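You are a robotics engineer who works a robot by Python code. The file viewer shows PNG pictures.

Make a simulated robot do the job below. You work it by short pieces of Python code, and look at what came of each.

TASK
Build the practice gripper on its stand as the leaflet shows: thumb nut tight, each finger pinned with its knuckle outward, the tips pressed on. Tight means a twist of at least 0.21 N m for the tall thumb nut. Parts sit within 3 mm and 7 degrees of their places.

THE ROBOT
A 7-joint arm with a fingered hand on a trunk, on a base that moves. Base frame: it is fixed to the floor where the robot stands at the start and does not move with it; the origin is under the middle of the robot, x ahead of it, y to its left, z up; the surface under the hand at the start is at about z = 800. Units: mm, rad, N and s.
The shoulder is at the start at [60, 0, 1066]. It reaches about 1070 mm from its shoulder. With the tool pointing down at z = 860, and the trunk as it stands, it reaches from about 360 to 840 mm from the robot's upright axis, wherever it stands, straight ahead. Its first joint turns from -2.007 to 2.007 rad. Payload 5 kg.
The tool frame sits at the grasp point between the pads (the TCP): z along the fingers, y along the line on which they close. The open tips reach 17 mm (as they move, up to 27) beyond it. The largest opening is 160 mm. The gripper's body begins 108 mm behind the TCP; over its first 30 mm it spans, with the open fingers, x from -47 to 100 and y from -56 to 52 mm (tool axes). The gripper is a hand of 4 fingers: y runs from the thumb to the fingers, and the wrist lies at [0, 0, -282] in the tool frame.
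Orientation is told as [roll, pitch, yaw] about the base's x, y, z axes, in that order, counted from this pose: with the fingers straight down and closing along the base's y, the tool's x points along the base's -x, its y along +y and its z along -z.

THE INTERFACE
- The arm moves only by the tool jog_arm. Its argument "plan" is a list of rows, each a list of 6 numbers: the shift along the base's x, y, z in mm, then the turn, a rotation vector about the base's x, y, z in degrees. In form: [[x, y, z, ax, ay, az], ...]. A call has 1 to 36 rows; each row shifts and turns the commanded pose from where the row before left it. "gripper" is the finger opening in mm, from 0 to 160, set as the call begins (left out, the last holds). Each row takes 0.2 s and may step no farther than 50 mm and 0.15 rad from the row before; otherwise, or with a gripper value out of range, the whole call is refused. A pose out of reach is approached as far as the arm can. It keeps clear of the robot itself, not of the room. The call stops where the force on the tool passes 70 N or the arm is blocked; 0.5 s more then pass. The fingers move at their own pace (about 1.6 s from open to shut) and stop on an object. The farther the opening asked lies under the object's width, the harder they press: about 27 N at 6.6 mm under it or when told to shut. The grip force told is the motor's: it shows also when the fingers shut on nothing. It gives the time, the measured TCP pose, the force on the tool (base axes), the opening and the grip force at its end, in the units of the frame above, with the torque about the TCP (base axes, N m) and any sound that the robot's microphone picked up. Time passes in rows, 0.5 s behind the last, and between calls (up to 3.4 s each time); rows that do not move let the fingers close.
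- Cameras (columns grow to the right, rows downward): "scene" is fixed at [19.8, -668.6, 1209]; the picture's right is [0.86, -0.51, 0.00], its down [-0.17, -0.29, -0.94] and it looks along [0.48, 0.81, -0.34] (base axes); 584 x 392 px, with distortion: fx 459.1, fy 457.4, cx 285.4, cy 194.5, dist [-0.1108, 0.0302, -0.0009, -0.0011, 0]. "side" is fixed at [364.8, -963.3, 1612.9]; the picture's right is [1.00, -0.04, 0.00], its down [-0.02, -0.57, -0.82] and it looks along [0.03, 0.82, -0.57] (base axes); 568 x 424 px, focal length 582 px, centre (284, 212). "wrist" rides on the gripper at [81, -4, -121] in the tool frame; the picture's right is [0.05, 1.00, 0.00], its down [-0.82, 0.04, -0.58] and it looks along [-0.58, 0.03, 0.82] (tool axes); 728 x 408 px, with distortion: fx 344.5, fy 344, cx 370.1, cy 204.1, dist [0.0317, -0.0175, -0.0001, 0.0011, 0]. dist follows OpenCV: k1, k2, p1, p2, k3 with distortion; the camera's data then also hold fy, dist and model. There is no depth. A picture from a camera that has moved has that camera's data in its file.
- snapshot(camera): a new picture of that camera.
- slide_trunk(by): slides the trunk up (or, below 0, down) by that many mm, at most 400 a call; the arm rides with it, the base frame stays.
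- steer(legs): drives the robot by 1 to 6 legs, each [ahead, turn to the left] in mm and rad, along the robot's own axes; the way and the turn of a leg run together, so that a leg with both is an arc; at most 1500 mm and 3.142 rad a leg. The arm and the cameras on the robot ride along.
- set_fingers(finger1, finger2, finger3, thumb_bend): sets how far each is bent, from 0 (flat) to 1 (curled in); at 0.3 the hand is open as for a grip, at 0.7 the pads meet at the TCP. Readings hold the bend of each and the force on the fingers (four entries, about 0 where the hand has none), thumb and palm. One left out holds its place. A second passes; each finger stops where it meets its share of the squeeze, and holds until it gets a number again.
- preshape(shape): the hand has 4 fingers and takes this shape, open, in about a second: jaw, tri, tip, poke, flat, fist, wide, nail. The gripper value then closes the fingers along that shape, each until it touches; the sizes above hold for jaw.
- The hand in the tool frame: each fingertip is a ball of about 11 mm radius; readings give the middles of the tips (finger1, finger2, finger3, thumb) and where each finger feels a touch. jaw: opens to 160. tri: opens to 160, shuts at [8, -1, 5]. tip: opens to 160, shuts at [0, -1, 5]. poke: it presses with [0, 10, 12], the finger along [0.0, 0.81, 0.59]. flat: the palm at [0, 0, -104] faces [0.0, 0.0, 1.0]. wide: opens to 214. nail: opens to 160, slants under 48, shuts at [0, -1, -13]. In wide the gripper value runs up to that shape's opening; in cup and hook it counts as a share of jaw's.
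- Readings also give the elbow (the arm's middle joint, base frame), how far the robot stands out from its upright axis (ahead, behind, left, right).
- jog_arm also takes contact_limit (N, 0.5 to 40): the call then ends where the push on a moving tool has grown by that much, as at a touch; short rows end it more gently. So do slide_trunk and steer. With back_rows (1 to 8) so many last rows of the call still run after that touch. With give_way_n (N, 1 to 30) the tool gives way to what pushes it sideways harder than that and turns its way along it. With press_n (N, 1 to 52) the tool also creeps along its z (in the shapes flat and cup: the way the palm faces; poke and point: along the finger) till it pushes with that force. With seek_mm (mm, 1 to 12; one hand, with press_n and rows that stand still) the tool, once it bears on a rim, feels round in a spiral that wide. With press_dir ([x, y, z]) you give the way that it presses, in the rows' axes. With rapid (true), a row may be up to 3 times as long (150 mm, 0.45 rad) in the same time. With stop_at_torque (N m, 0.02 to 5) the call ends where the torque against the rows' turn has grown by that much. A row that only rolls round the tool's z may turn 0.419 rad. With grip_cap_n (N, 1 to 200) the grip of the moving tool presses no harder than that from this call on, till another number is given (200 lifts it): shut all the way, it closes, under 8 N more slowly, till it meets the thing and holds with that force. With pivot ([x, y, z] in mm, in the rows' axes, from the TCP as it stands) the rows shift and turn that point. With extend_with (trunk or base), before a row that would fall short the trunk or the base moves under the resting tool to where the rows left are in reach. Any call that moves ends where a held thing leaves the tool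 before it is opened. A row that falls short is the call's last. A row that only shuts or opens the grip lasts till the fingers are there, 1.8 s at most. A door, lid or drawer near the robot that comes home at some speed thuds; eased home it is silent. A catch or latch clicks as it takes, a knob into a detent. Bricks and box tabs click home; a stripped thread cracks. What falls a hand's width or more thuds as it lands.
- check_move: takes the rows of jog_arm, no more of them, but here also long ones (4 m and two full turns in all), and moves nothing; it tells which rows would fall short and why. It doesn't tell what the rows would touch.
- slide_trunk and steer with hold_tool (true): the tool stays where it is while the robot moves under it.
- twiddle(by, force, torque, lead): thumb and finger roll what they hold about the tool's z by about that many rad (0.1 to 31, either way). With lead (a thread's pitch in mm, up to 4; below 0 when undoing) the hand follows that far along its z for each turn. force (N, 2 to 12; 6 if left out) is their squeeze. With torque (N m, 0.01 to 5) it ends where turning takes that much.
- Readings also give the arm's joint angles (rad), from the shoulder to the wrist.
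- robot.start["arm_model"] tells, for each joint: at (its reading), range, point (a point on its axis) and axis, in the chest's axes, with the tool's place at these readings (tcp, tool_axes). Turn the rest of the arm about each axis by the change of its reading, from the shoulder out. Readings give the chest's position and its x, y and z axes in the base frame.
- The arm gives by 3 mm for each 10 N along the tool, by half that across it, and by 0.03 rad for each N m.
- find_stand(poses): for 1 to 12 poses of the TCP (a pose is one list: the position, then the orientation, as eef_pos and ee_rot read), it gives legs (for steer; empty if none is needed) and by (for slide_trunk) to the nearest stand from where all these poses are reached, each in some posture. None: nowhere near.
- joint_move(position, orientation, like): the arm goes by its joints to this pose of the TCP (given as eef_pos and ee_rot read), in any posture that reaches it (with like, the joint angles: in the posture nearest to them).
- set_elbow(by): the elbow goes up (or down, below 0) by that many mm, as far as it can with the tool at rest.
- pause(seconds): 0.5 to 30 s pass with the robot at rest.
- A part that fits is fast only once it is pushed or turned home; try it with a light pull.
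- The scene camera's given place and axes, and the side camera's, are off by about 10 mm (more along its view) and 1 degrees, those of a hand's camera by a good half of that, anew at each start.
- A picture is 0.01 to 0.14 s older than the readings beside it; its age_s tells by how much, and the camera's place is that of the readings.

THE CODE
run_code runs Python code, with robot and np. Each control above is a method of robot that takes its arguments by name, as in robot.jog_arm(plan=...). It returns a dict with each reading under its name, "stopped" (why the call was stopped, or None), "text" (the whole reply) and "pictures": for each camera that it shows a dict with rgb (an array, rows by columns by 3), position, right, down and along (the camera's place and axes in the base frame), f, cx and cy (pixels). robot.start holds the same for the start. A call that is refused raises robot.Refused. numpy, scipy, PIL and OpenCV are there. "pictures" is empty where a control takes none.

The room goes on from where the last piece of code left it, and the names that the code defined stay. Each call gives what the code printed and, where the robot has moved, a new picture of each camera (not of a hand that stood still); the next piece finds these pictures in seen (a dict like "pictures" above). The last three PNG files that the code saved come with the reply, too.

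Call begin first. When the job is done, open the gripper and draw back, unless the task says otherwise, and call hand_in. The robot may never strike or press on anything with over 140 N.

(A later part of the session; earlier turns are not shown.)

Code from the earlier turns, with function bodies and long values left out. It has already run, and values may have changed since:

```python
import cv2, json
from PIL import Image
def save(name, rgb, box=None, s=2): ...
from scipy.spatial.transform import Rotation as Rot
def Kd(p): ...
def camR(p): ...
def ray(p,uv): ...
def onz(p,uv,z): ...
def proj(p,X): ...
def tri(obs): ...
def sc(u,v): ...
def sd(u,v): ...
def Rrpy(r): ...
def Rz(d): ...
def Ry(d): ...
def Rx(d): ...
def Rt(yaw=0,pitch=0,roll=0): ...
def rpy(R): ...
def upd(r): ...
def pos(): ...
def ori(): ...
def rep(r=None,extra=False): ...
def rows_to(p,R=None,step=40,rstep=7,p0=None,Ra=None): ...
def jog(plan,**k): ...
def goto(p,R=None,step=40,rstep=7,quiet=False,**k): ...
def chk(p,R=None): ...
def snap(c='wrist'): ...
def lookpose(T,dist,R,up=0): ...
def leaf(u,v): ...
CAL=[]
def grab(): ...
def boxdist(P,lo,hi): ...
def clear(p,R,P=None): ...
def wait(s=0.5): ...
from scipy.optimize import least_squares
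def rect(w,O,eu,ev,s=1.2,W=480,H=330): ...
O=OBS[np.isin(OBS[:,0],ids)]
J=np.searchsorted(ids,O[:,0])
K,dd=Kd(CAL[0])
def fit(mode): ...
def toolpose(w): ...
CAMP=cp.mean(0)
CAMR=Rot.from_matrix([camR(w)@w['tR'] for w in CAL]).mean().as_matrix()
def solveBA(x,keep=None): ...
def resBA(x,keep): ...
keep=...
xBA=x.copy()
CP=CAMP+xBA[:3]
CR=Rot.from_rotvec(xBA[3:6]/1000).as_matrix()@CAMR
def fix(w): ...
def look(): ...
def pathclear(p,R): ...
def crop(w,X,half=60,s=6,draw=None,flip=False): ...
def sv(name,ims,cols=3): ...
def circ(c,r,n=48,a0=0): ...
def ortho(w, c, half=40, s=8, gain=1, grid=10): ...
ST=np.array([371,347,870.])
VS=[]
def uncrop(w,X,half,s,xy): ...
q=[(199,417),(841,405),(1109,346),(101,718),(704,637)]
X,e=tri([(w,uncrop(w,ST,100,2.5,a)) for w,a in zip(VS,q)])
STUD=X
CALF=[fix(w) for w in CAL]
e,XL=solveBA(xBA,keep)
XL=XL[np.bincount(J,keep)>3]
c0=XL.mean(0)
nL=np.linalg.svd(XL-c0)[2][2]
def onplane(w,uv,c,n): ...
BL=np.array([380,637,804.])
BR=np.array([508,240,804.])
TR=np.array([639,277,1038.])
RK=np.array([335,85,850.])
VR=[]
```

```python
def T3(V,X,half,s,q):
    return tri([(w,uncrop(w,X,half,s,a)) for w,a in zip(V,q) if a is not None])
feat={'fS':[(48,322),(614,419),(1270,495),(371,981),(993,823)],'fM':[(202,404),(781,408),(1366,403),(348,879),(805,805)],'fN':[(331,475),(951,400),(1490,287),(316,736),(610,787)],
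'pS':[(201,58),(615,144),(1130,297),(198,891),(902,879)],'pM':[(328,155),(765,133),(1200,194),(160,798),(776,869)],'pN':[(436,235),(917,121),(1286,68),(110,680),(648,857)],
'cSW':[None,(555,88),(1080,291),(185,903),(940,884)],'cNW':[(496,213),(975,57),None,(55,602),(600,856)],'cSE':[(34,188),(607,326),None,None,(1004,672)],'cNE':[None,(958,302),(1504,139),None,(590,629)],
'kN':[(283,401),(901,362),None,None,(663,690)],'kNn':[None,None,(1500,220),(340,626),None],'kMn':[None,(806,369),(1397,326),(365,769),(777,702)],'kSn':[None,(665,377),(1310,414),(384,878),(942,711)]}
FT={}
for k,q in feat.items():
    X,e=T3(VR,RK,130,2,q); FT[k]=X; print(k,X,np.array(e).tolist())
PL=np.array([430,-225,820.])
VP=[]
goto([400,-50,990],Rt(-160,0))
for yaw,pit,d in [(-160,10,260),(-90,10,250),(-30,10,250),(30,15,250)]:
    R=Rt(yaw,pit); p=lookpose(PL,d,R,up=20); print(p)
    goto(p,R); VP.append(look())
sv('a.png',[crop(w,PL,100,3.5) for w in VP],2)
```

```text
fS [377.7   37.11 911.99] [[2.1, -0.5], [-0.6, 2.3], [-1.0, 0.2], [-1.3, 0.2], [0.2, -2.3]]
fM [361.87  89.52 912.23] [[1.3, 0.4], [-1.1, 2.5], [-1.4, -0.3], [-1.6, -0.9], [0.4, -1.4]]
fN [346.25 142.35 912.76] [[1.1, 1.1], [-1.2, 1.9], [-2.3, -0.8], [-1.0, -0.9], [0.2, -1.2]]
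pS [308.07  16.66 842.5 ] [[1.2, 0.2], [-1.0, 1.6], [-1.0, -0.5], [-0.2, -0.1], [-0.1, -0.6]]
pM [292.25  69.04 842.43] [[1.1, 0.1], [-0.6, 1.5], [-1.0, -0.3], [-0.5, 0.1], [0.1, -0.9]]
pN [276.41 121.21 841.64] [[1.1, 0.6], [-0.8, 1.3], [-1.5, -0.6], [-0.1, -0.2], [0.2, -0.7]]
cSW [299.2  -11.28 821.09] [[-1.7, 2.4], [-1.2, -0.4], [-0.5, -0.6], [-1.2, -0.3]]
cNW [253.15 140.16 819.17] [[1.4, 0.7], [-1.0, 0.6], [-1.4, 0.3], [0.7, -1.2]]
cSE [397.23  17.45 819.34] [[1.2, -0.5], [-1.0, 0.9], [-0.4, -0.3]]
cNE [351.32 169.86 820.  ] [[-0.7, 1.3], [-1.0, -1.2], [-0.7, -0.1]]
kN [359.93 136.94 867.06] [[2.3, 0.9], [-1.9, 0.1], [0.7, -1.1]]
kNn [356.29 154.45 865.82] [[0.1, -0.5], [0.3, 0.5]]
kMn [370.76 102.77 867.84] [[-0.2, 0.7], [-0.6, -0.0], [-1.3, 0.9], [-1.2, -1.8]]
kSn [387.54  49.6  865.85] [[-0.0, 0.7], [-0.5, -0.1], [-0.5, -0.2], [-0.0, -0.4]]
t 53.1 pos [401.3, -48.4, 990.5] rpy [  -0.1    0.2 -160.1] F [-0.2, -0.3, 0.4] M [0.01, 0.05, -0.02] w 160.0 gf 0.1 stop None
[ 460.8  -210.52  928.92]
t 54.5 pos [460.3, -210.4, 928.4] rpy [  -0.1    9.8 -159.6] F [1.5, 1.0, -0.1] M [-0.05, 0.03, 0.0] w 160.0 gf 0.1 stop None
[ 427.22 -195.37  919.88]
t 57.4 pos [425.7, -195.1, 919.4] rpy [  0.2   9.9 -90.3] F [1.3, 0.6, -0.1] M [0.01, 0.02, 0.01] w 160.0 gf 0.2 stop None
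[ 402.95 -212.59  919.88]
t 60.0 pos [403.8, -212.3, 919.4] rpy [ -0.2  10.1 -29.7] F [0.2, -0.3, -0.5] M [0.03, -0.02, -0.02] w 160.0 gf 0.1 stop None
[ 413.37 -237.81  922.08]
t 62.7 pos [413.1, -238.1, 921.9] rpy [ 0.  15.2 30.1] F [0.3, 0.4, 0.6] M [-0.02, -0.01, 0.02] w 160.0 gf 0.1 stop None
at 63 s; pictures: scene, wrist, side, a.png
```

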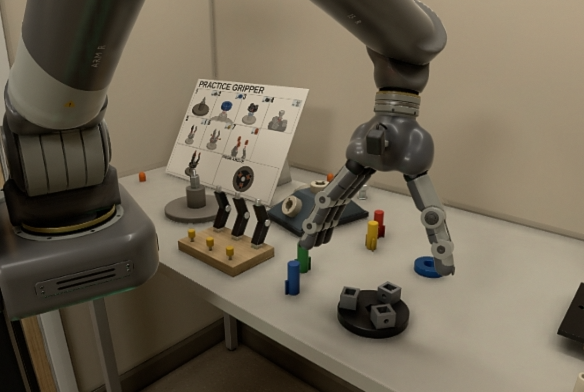

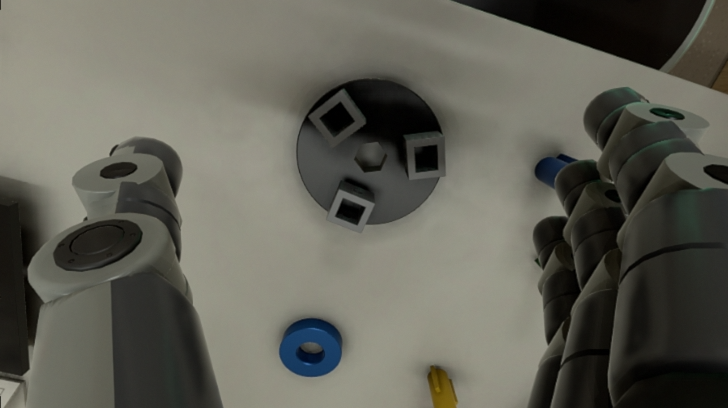

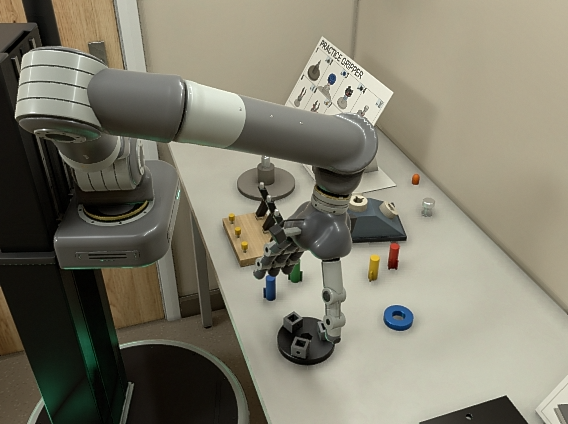

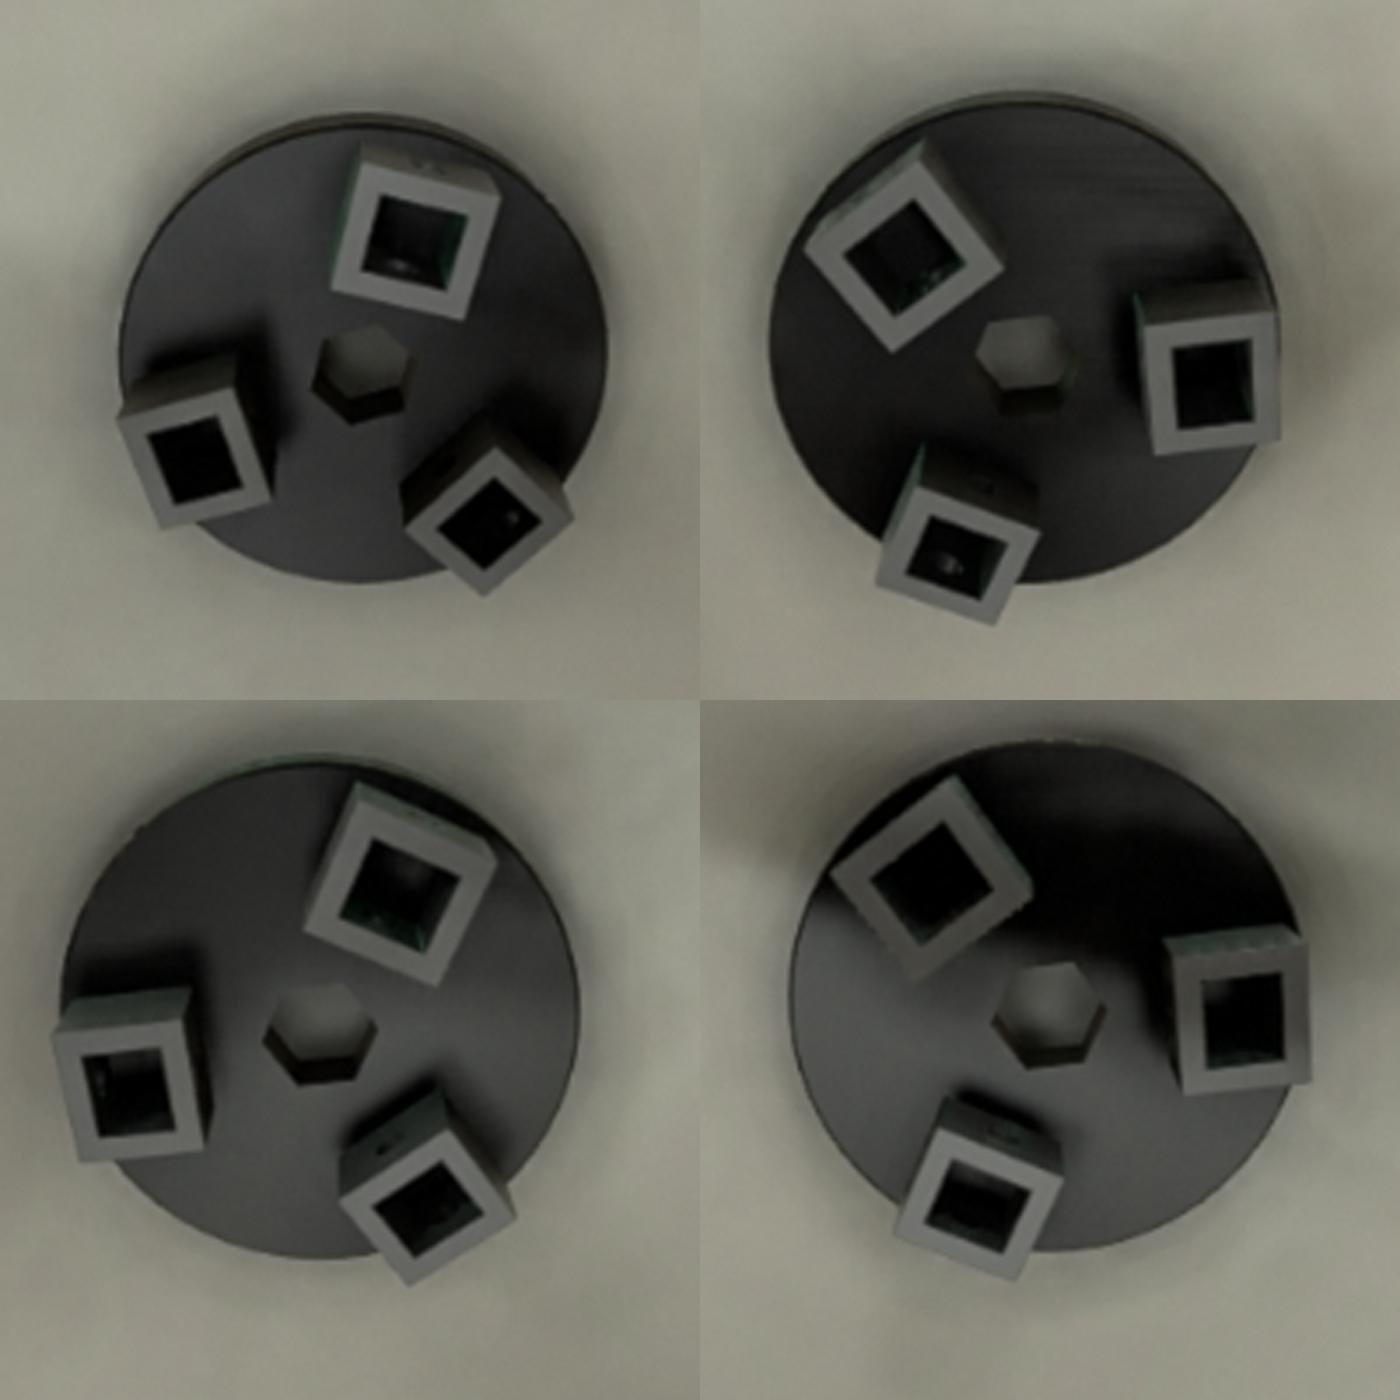

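```python
pc={'A':[[(381,194),(467,213),(447,288),(362,269)],[(1252,339),(1255,424),(1177,429),(1170,345)],[(483,1212),(417,1258),(373,1209),(441,1163)],[(1004,1253),(925,1225),(951,1161),(1032,1188)]],
'B':[[(543,520),(485,568),(438,526),(496,477)],[(979,600),(907,578),(934,515),(1007,538)],[(99,1138),(80,1057),(163,1049),(177,1131)],[(870,879),(945,820),(993,887),(921,945)]],
'C':[[(171,505),(146,432),(218,414),(243,486)],[(841,253),(913,198),(966,262),(896,315)],[(374,845),(460,880),(424,953),(339,918)],[(1283,972),(1285,1061),(1206,1066),(1201,980)]]}
VIEWS=list(CALF); MOB=[] # name, view index, uv, sigma
for (j,i,u,v),k in zip(O,keep):
    if k>0.5 and int(j)%2==0: MOB.append(('L%d'%j,int(i),(u,v),0.2))
def addobs(V,X,half,s,feats,sig=0.4):
    i0=len(VIEWS); VIEWS.extend(V)
    for k,qq in feats.items():
        for i,(w,a) in enumerate(zip(V,qq)):
            if a is not None: MOB.append((k,i0+i,tuple(uncrop(w,X,half,s,a)),sig))
addobs(VS,ST,100,2.5,{'stud':[(199,417),(841,405),(1109,346),(101,718),(704,637)]},0.3)
addobs(VR,RK,130,2,{k:v for k,v in feat.items() if k[0]!='k'},0.6)
addobs(VP,PL,100,3.5,{s+str(c):[pc[s][i][c] for i in range(4)] for s in 'ABC' for c in range(4)},0.35)
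def runBA():
    global CP,CR,XB
    names=sorted({m[0] for m in MOB}); names=[n for n in names if sum(m[0]==n for m in MOB)>1]
    M_=[m for m in MOB if m[0] in names]
    J=np.array([names.index(m[0]) for m in M_]); I=np.array([m[1] for m in M_]); sg=np.array([m[3] for m in M_])
    N=cv2.undistortPoints(np.array([m[2] for m in M_],float).reshape(-1,1,2),K,dd).reshape(-1,2); nv=len(VIEWS)
    Pp=np.array([w['p'] for w in VIEWS]); Rr=np.array([w['R'] for w in VIEWS])
    def f(x):
        cP=CAMP+x[:3]; cR=Rot.from_rotvec(x[3:6]/1000).as_matrix()@CAMR; y=x[6:].reshape(nv,6)
        Rs=Rot.from_rotvec(y[:,3:]/1000).as_matrix()@Rr
        C=Pp+y[:,:3]+Rs@cP; R=cR@Rs.transpose(0,2,1)
        v=np.einsum('nji,nj->ni',R[I],np.c_[N,np.ones(len(N))]); v/=np.linalg.norm(v,axis=1)[:,None]
        M=(np.eye(3)-v[:,:,None]*v[:,None,:])
        A=np.zeros((len(names),3,3));b=np.zeros((len(names),3))
        np.add.at(A,J,M);np.add.at(b,J,np.einsum('nij,nj->ni',M,C[I]))
        X=np.linalg.solve(A,b[...,None])[...,0]
        c=np.einsum('nij,nj->ni',R[I],X[J]-C[I])
        return (c[:,:2]/c[:,2:]-N)*344,X
    def res(x):
        y=x[6:].reshape(nv,6)
        return np.r_[(f(x)[0]/sg[:,None]).ravel(),x[:3]/5,x[3:6]/8,(y[:,:3]/0.45).ravel(),(y[:,3:]/1.2).ravel()]
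    s=least_squares(res,np.r_[xBA[:6],np.zeros(6*nv)]); x=s.x
    print(x[:6],np.sqrt(np.diag(np.linalg.inv(s.jac.T@s.jac)))[:6]); print(x[6:].reshape(nv,6)[10:])
    e,X=f(x); XB=dict(zip(names,X)); print('rms manual',np.sqrt((e[sg>0.25]**2).mean()))
    CP=CAMP+x[:3]; CR=Rot.from_rotvec(x[3:6]/1000).as_matrix()@CAMR
runBA()
for k,v in XB.items():
    if k[0]!='L': print(k,v)
```

```text
[-5.41 -2.    1.57  9.75 -5.72 -2.23] [0.78 0.3  1.51 0.81 1.2  2.01]
[[-0.46  0.17 -0.09  0.16  0.28 -0.26]
 [ 0.01  0.06 -0.03  0.05 -0.02 -0.02]
 [ 0.11 -0.19  0.11 -0.16 -0.07  0.03]
 [ 0.34  0.2   0.05  0.1  -0.2   0.1 ]
 [-0.   -0.24 -0.03 -0.13  0.   -0.  ]
 [-0.62  0.66  0.13  0.86  0.39 -0.32]
 [ 0.95 -0.25  0.75 -0.64 -0.73  0.37]
 [-0.56 -0.4  -0.08 -0.1   0.31 -0.07]
 [-0.35  0.04 -0.25 -0.09 -0.13 -0.06]
 [ 0.58 -0.05 -0.56  0.28 -0.23 -0.03]
 [-0.33  0.09 -0.19 -0.03  0.15 -0.04]
 [ 0.42 -0.1  -0.46  0.21 -0.06  0.15]
 [-0.13  0.38  0.5   0.02 -0.37  0.1 ]
 [ 0.04 -0.37  0.14 -0.13  0.17 -0.17]]
rms manual 0.3717542790645698
A0 [ 465.99 -214.21  838.62]
A1 [ 468.9  -230.52  839.35]
A2 [ 454.58 -233.09  838.98]
A3 [ 451.58 -216.71  838.27]
B0 [ 417.03 -273.02  838.55]
B1 [ 401.69 -267.34  838.64]
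B2 [ 407.08 -253.64  837.74]
B3 [ 422.36 -259.21  838.09]
C0 [ 390.95 -200.99  839.5 ]
C1 [ 403.84 -190.6   838.65]
C2 [ 412.95 -202.16  837.63]
C3 [ 400.16 -212.62  838.05]
cNE [351.82 169.74 819.69]
cNW [253.31 140.29 819.42]
cSE [397.83  17.66 819.72]
cSW [299.38 -11.92 820.63]
fM [361.92  89.51 912.43]
fN [346.26 142.37 912.94]
fS [377.79  37.07 912.2 ]
pM [292.25  68.98 842.55]
pN [276.36 121.19 841.77]
pS [308.11  16.55 842.61]
stud [356.26 307.24 903.64]
at 63 s; pictures: none, as the robot has not moved
```

```python
RG=np.array([595,-185,812.])
VG=[]
for yaw,pit,d in [(20,10,230),(-50,5,230),(-120,5,240)]:
    R=Rt(yaw,pit); p=lookpose(RG,d,R,up=15); print(p)
    goto(p,R); VG.append(look())
sv('a.png',[crop(w,RG,60,4) for w in VG])
goto([600,-100,990],Rt(-60,0))
NT=np.array([725,190,820.])
VN=[]
for p,R in [([680,20,960],Rt(-20,5)),([690,70,950],Rt(40,0)),([730,80,960],Rt(75,-5))]:
    c=pathclear(p,R); print(p,c)
    if c<40: continue
    goto(p,R); VN.append(look())
sv('b.png',[w['rgb'] for w in VN],2)
```

```text
[ 571.75 -196.01  891.66]
t 64.6 pos [572.6, -196.1, 890.1] rpy [-0.1 10.5 20.1] F [-0.2, -0.1, 0.4] M [-0.01, -0.04, 0.0] w 160.0 gf 0.0 stop None
[ 572.3  -161.67  889.13]
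t 67.7 pos [571.0, -163.3, 889.0] rpy [ -0.1   4.8 -50.1] F [-0.6, -0.8, -0.3] M [0.0, -0.03, -0.01] w 160.0 gf 0.1 stop None
[ 611.42 -151.18  897.76]
t 70.5 pos [611.4, -150.3, 898.8] rpy [  -0.2    5.2 -120.3] F [0.0, 0.6, 1.0] M [-0.01, 0.0, -0.01] w 160.0 gf 0.0 stop None
t 73.3 pos [600.3, -98.7, 990.1] rpy [ -0.1   0.1 -59.6] F [0.2, 0.5, 0.4] M [0.03, 0.01, -0.01] w 160.0 gf 0.0 stop None
[680, 20, 960] 124.09158635849764
t 75.0 pos [680.3, 19.9, 959.6] rpy [  0.1   4.8 -20.6] F [-0.4, 0.4, -0.3] M [-0.02, 0.01, 0.0] w 160.0 gf 0.0 stop None
[690, 70, 950] 69.49228679312377
t 77.8 pos [691.2, 69.0, 950.9] rpy [ 0.2  0.2 40.5] F [-0.1, 0.2, 0.1] M [0.05, 0.04, -0.01] w 160.0 gf 0.0 stop None
[730, 80, 960] 70.2566995866359
t 79.7 pos [729.5, 80.0, 961.2] rpy [ 0.3 -5.3 74.9] F [-0.3, -0.5, 0.3] M [-0.01, 0.0, -0.01] w 160.0 gf 0.0 stop None
at 80 s; pictures: scene, wrist, side, a.png, b.png
```

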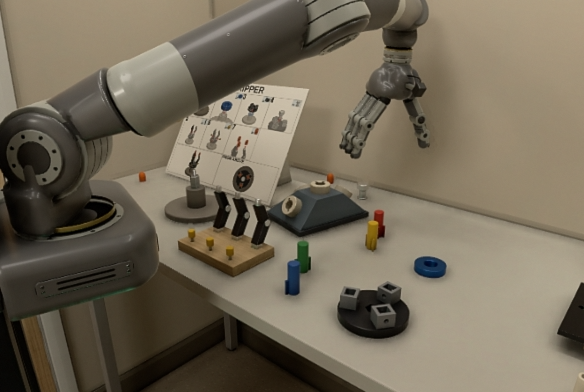

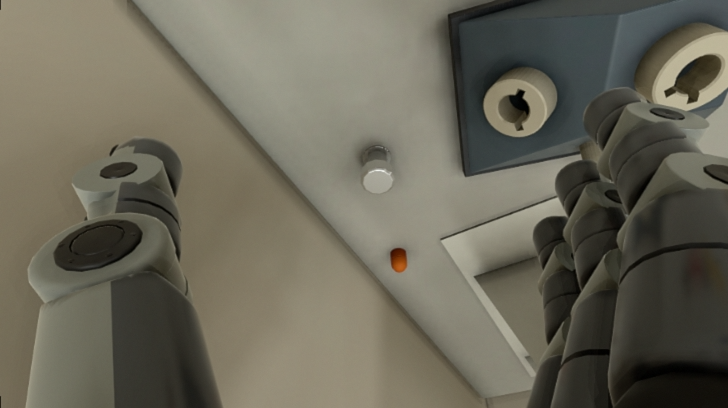

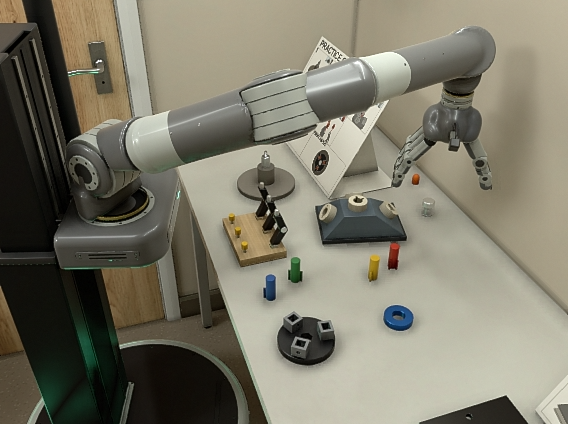

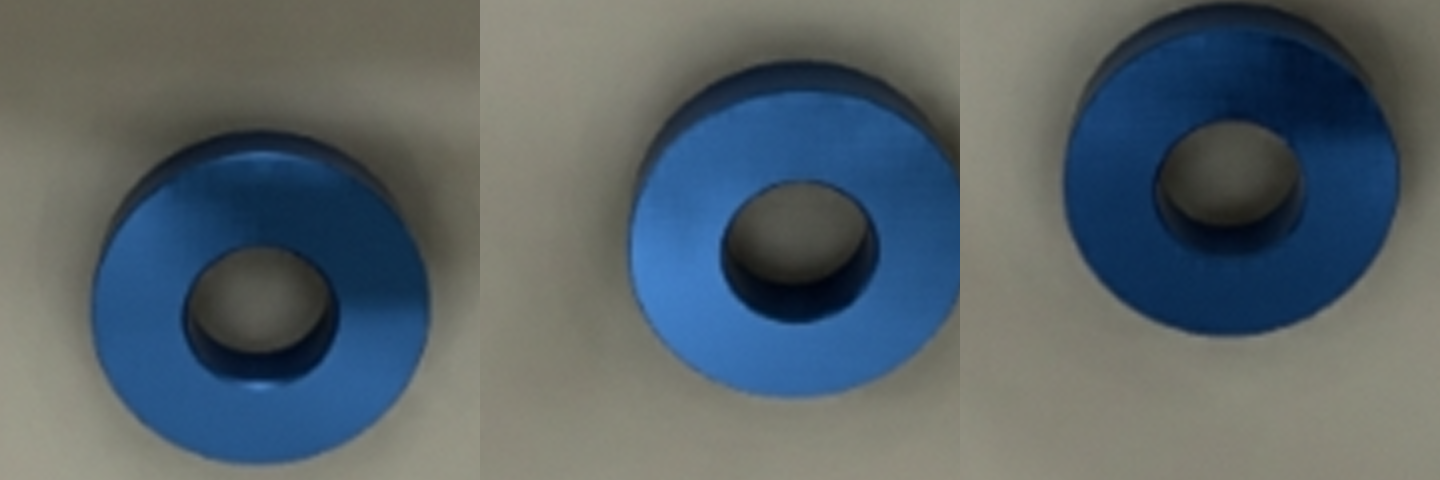

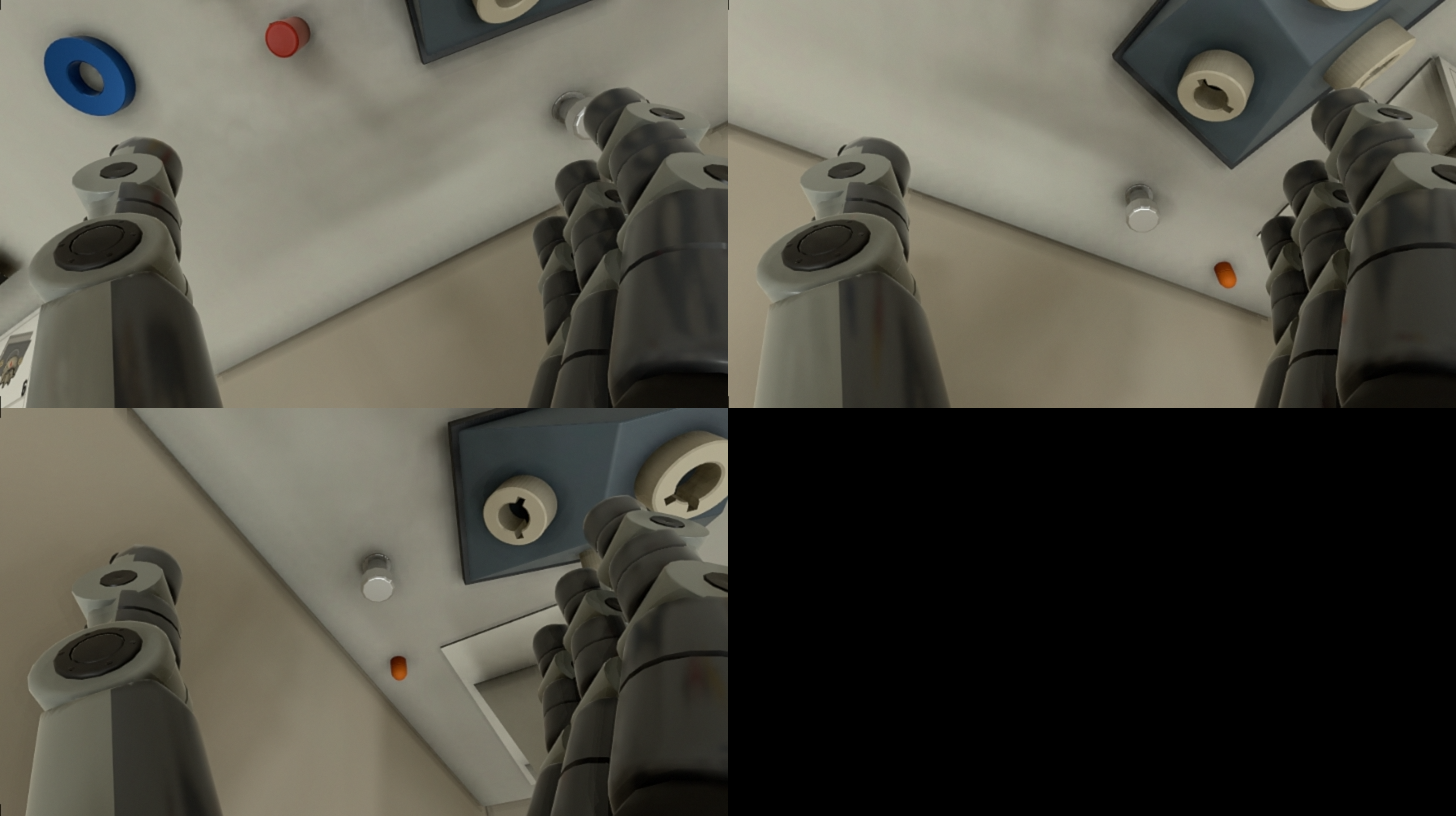

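```python
print('ring',T3(VG,RG,60,4,[(261,316),(800,252),(1229,188)]))
w=VN[2]
print('wall',[onz(w,q,803) for q in [(128,0),(484,398)]],[onz(VN[0],q,803) for q in [(222,375),(560,203)]],[onz(VN[1],q,803) for q in [(0,124),(540,318)]])
print('foot',onz(w,(441,238),803),onz(w,(556,197),803),'pyr',onz(w,(465,176),812),onz(w,(448,14),812))
print('nut',tri([(VN[1],(1143-728,215)),(VN[2],(378,180))]))
print('tip',tri([(VN[1],(1226-728,275)),(VN[2],(399,260))]),onz(w,(399,260),815))
print('pyr top',tri([(VP[0],(0,0)),(VP[1],(0,0))])[0]*0)
rep(extra=True)
sv('a.png',[crop(w,onz(w,q,830),30,8) for w,q in [(VN[1],(415,208)),(VN[2],(377,172)),(VN[2],(399,260))]])
```

```text
ring (array([ 604.31, -176.99,  814.74]), [array([ 0.9, -0.3]), array([-0.4,  0.4]), array([ 0.7, -0.2])])
wall [array([883.46,  10.36, 803.  ]), array([646.21, 784.03, 803.  ])] [array([ 973.45, -281.13,  803.  ]), array([834.95, 161.35, 803.  ])] [array([ 922.14, -123.1 ,  803.  ]), array([757.7 , 424.67, 803.  ])]
foot [692.68 294.11 803.  ] [573.57 257.72 803.  ] pyr [664.6  203.56 812.  ] [671.69  62.59 812.  ]
nut (array([742.42, 172.94, 833.23]), [array([0.7, 1.6]), array([ 0.1, -1.7])])
tip (array([744.43, 310.33, 812.93]), [array([0., 0.]), array([-0., -0.])]) [744.18 307.85 815.  ]
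pyr top [ 0. -0.  0.]
t 80.2 pos [729.3, 79.8, 961.0] rpy [ 0.2 -5.2 74.8] F [-0.5, 0.6, 0.2] M [0.01, -0.02, 0.01] w 160.0 gf 0.0 stop None
clock: 80.2
eef_pos: [729.3, 79.8, 961.0]
ee_rot: [0.003, -0.091, 1.306]
force: [-0.5, 0.6, 0.2]
mean force: [0.2, -0.17, -0.06]
moment: [0.01, -0.02, 0.01]
width: 160.0
finger_force: 0.0
shape: jaw
bend: [0.3, 0.3, 0.3, 0.3]
finger forces: [0.1, 0.0, 0.1, 0.0, 0.1, 0.0]
fingertips: [[30.0, 90.1, 6.2], [-0.5, 90.0, 6.0], [-29.7, 90.2, 5.2], [-0.4, -91.5, 3.6]]
joint angles: [0.531, 1.105, 1.347, 1.203, -1.552, 1.784, -2.82]
elbow: [379.8, -141.6, 1233.7]
trunk travel left (down, up): [-675.0, 315.0]
robot x, y, heading: [2.8, -0.3, 0.003]
stands out: [837.0, 302.0, 345.0, 345.0]
chest position: [1.2, -0.2, 1064.9]
chest axes: [[1.0, 0.0, -0.0001], [0.0, 1.0, -0.0001], [0.0001, 0.0001, 1.0]]
at 80 s; pictures: a.png
```

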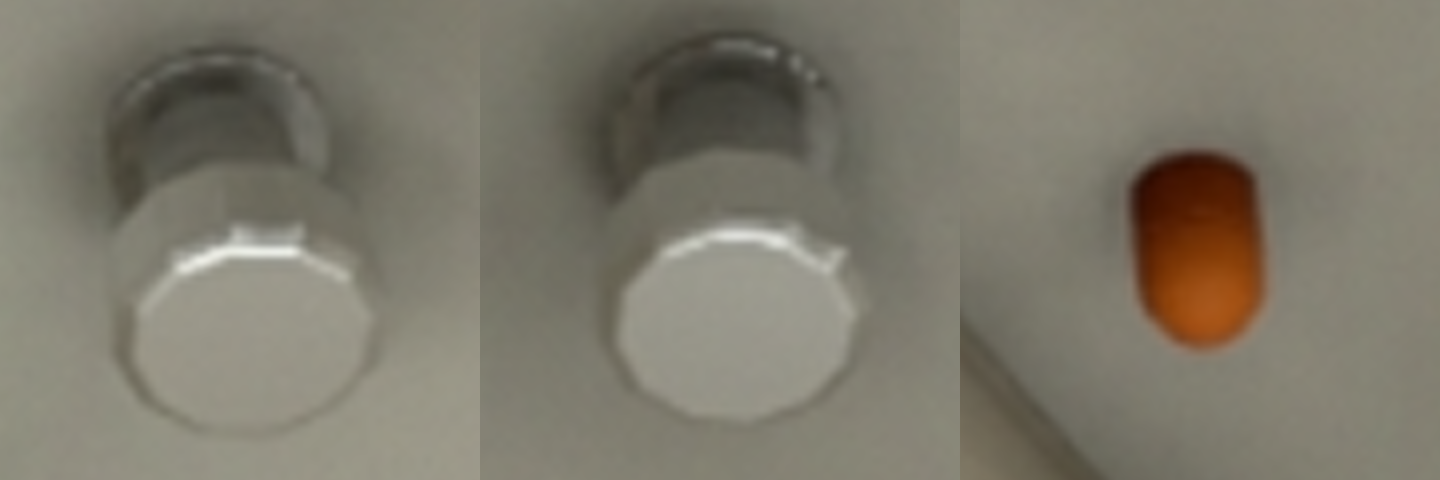

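```python
WN=np.array([0.956,0.293,0]); WT=np.array([-0.293,0.956,0])
goto([620,-60,980],Rt(40,0)); goto([520,-300,960],Rt(-60,0))
def grip(w,n=1,**k): return jog([[0]*6]*n,gripper=w,**k)
PIC={}
for sh in ['jaw','tri','tip','nail']:
    upd(robot.preshape(shape=sh))
    for wd in [120,100,70,50,30,15]:
        r=grip(wd); r=wait(0.5); print(sh,wd,r['width'],r['fingertips'])
        if wd==30 or (wd==50 and sh=='tri'): PIC[sh,wd]=(snap(),snap('scene'))
sv('a.png',[PIC[k][0]['rgb'] for k in [('jaw',30),('tri',50),('tip',30),('nail',30)]],2)
sv('b.png',[crop(PIC[k][1],pos()+[0,0,30],70,5) for k in [('jaw',30),('tri',50),('tip',30),('nail',30)]],2)
```

```text
t 81.8 pos [618.7, -58.3, 977.9] rpy [ 0.1  0.2 39.7] F [0.6, 0.2, -0.2] M [-0.01, 0.02, 0.03] w 160.0 gf 0.1 stop None
t 85.2 pos [520.5, -300.2, 961.9] rpy [ -0.1   0.1 -59.8] F [0.5, 0.3, 0.1] M [0.0, 0.01, 0.01] w 160.0 gf 0.2 stop None
jaw 120 118.7 [[30.5, 70.0, 7.6], [0.1, 70.0, 7.0], [-29.6, 70.3, 6.5], [1.4, -72.8, 3.9]]
jaw 100 98.7 [[29.6, 59.8, 6.9], [0.0, 59.5, 6.5], [-30.2, 60.2, 7.5], [-0.7, -62.5, 5.1]]
jaw 70 69.5 [[30.0, 44.7, 5.6], [-0.5, 46.1, 5.8], [-30.0, 45.4, 6.0], [-0.5, -47.3, 3.6]]
jaw 50 50.7 [[30.2, 36.2, 6.3], [-0.3, 35.8, 6.2], [-29.2, 34.8, 6.2], [0.0, -38.1, 4.7]]
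jaw 30 29.9 [[29.9, 25.0, 6.2], [0.7, 24.9, 5.4], [-29.3, 24.9, 6.9], [0.2, -27.6, 3.6]]
jaw 15 15.4 [[29.4, 18.8, 6.5], [-0.5, 18.2, 5.1], [-30.5, 17.9, 6.1], [1.0, -19.9, 3.8]]
tri 120 119.8 [[30.0, 69.8, 6.8], [0.3, 69.7, 7.1], [-29.9, 124.5, -15.0], [0.0, -71.9, 4.5]]
tri 100 99.4 [[30.4, 60.5, 6.2], [0.4, 60.2, 5.5], [-29.7, 122.1, -12.2], [0.1, -63.0, 4.1]]
tri 70 69.8 [[29.9, 45.8, 6.0], [0.0, 46.0, 5.9], [-29.4, 119.1, -10.1], [0.0, -46.5, 3.2]]
tri 50 48.7 [[30.3, 34.5, 7.5], [0.5, 34.7, 6.9], [-30.5, 121.2, -12.3], [0.5, -37.2, 4.0]]
tri 30 30.3 [[30.5, 25.1, 5.8], [0.3, 25.0, 6.6], [-29.9, 123.1, -12.7], [0.6, -28.1, 3.9]]
tri 15 14.6 [[29.9, 18.1, 6.7], [-0.1, 18.3, 5.3], [-30.3, 124.0, -14.6], [-0.1, -20.5, 3.5]]
tip 120 119.3 [[30.5, 125.6, -15.9], [0.1, 69.8, 5.6], [-29.4, 125.1, -15.7], [0.2, -71.5, 4.3]]
tip 100 99.4 [[29.7, 124.6, -14.8], [0.5, 61.5, 6.1], [-29.4, 125.1, -15.7], [0.0, -63.2, 4.3]]
tip 70 69.0 [[30.1, 125.9, -15.2], [-0.3, 45.8, 5.0], [-29.5, 125.2, -14.9], [-0.6, -46.9, 3.5]]
tip 50 49.2 [[29.4, 124.7, -14.8], [0.4, 35.6, 7.4], [-30.3, 124.1, -14.9], [-0.7, -37.9, 4.2]]
tip 30 30.5 [[29.4, 124.7, -14.8], [-0.3, 25.4, 6.1], [-30.3, 124.1, -14.9], [-0.3, -28.7, 3.6]]
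tip 15 14.5 [[29.7, 122.1, -12.1], [0.4, 18.0, 6.4], [-29.4, 125.3, -15.0], [-0.2, -18.7, 4.6]]
nail 120 118.6 [[29.8, 125.8, -14.9], [0.7, 70.3, 6.3], [-30.7, 124.0, -13.9], [0.3, -72.6, 4.6]]
nail 100 99.1 [[30.7, 125.7, -15.8], [0.2, 60.1, 6.0], [-30.3, 124.8, -15.3], [-0.1, -62.6, 3.3]]
nail 70 70.4 [[29.7, 122.5, -13.2], [-0.1, 44.6, 5.4], [-30.2, 122.5, -12.2], [-0.4, -47.8, 3.6]]
nail 50 49.8 [[29.7, 125.7, -15.0], [0.3, 35.3, -11.3], [-30.5, 124.1, -15.0], [0.5, -37.0, -11.4]]
nail 30 29.1 [[29.7, 125.7, -15.0], [-0.1, 24.3, -11.8], [-29.6, 122.3, -13.9], [0.2, -28.3, -13.7]]
nail 15 15.5 [[29.7, 125.7, -15.0], [0.0, 16.9, -11.9], [-29.8, 119.8, -11.0], [-0.5, -20.3, -14.9]]
at 135 s; pictures: scene, wrist, side, a.png, b.png
```

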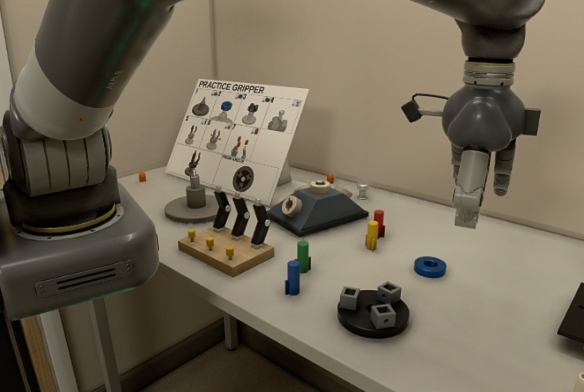

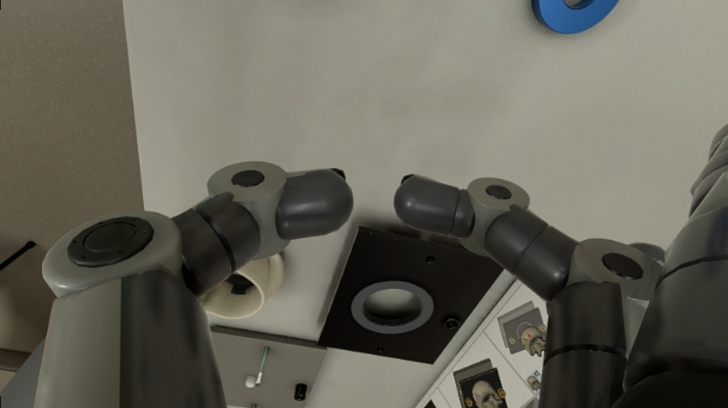

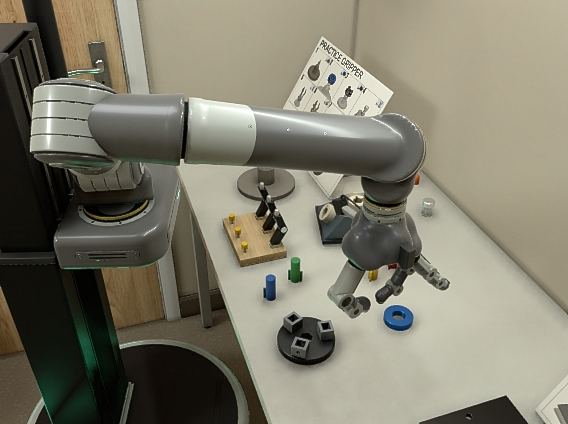

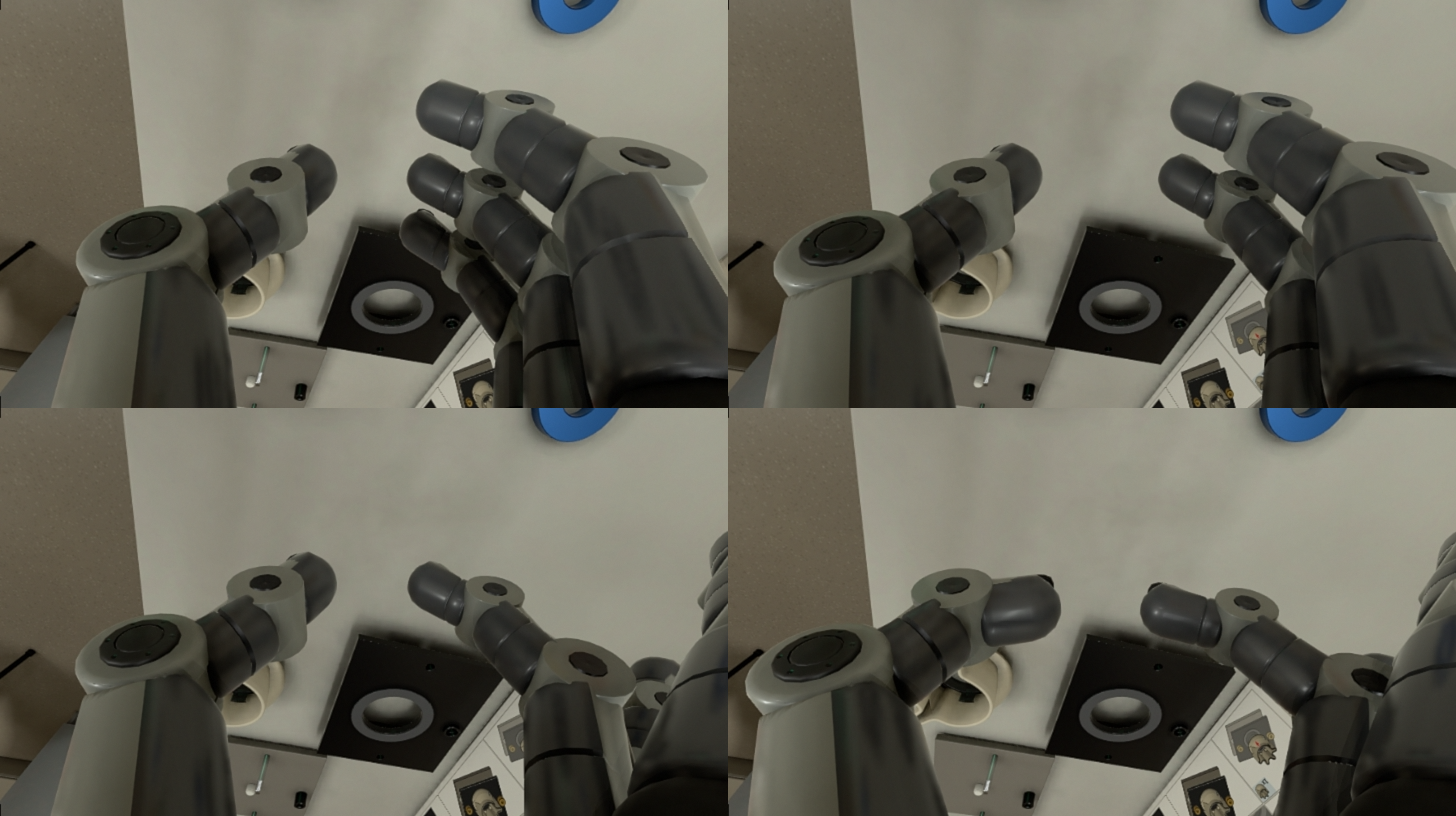

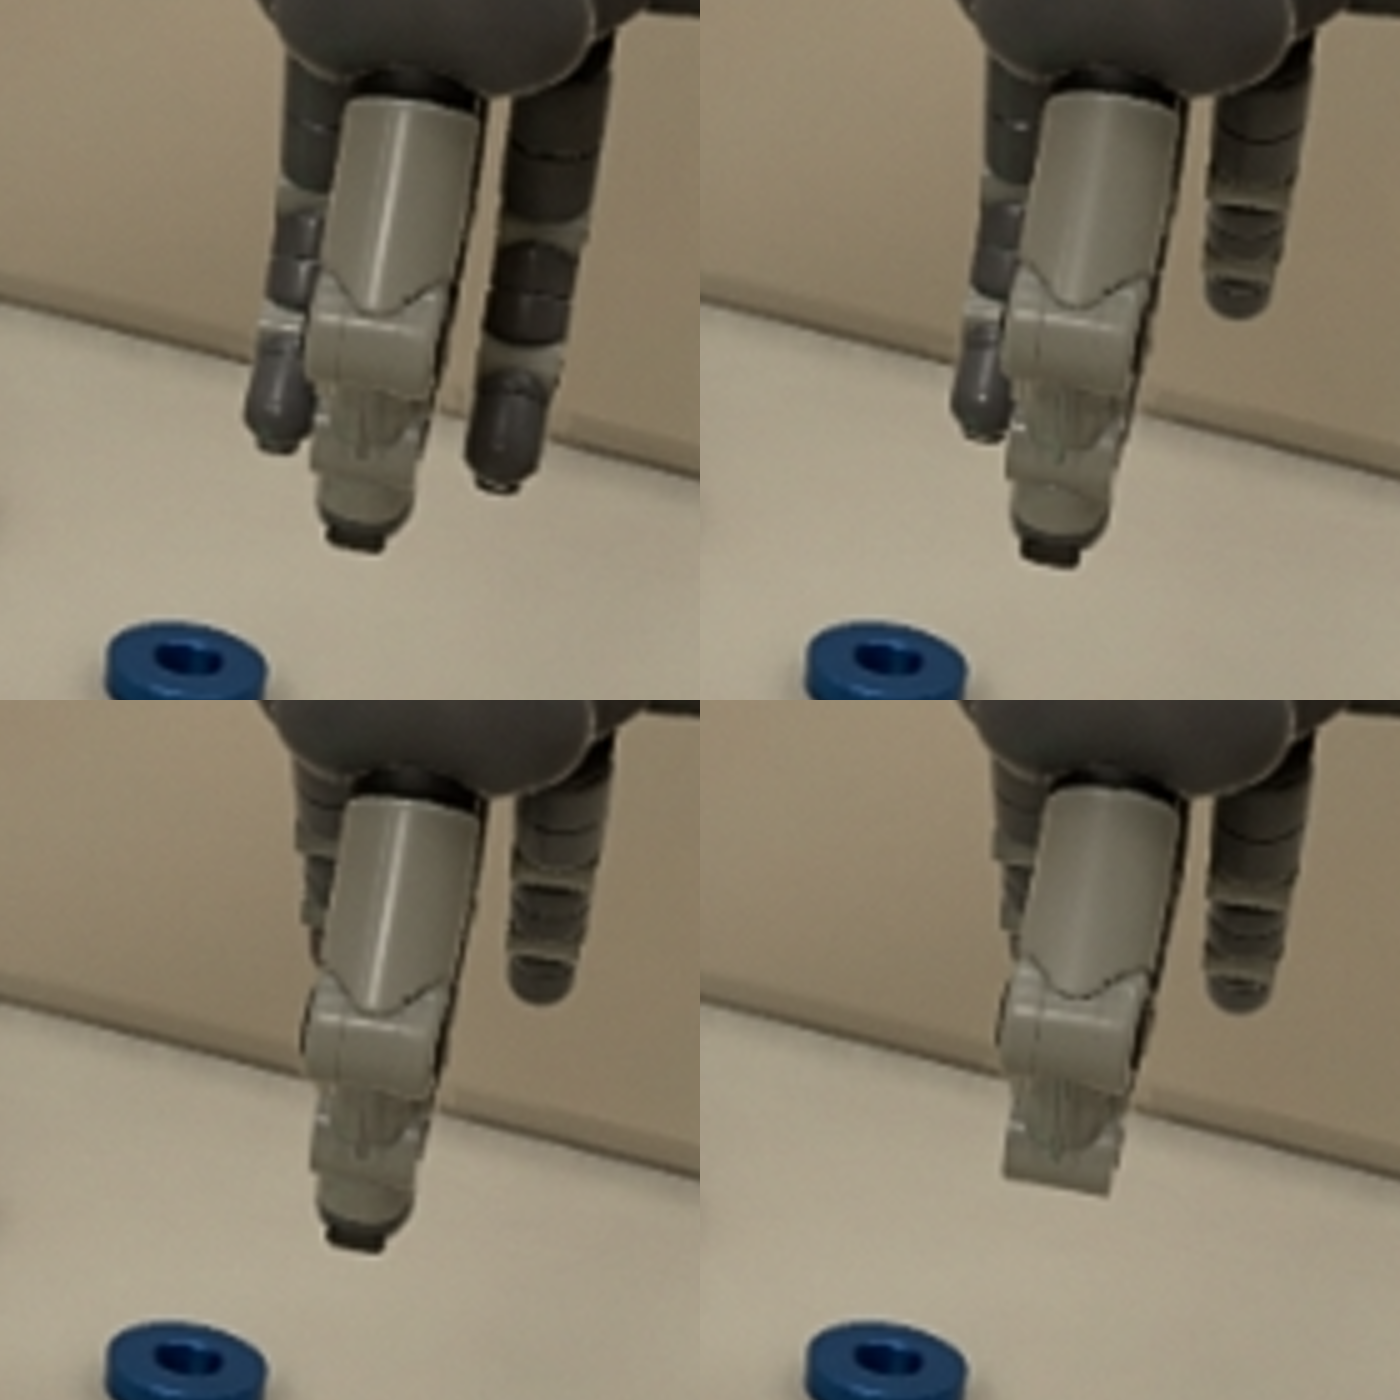

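```python
rep()
upd(robot.preshape(shape='tip')); grip(72); rep()
acc=np.zeros(3); L=[]
for d in [(5,0,0),(0,5,0),(0,0,5),(-5,0,0),(0,-5,0),(0,0,-5),(0.5,0,0),(0.5,0,0),(0.5,0,0),(-1.5,0,0)]:
    acc+=d; r=jog([list(d)+[0,0,0]]); L.append(np.r_[pos()-acc,np.degrees(r['ee_rot'])])
L=np.array(L); print(L,L.mean(0),L.std(0))
VG=[fix(w) for w in VG]
c=np.array([604.3,-177,815.])
sv('a.png',[crop(w,c,55,5,draw=[circ(c,25),circ(c,11.5),circ(c-[0,0,12],25),circ(c-[0,0,12],11.5)]) for w in VG])
```

```text
t 135.1 pos [520.6, -300.2, 961.8] rpy [ -0.2   0.1 -59.8] F [0.3, 0.1, 0.4] M [0.01, 0.0, 0.0] w 15.5 gf 0.1 stop None
t 138.2 pos [520.6, -300.2, 961.8] rpy [ -0.2   0.1 -59.8] F [0.9, -0.7, 0.2] M [0.01, 0.02, -0.01] w 69.5 gf 0.2 stop None
[[ 520.4  -301.1   961.6    -0.17    0.11  -59.76]
 [ 520.8  -302.6   963.     -0.17    0.    -59.76]
 [ 520.8  -301.8   961.5    -0.17    0.    -59.76]
 [ 521.9  -299.8   961.     -0.17    0.    -59.76]
 [ 521.   -302.5   961.9    -0.17    0.11  -59.76]
 [ 520.2  -301.7   961.2    -0.17    0.11  -59.76]
 [ 520.6  -301.9   961.3    -0.17    0.    -59.76]
 [ 520.   -302.    961.3    -0.17    0.11  -59.76]
 [ 519.5  -302.    961.3    -0.17    0.11  -59.76]
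 [ 521.2  -301.6   960.2    -0.17    0.    -59.76]] [ 520.64 -301.7   961.43   -0.17    0.06  -59.76] [0.64 0.75 0.67 0.   0.06 0.  ]
at 144 s; pictures: scene, wrist, side, a.png
```

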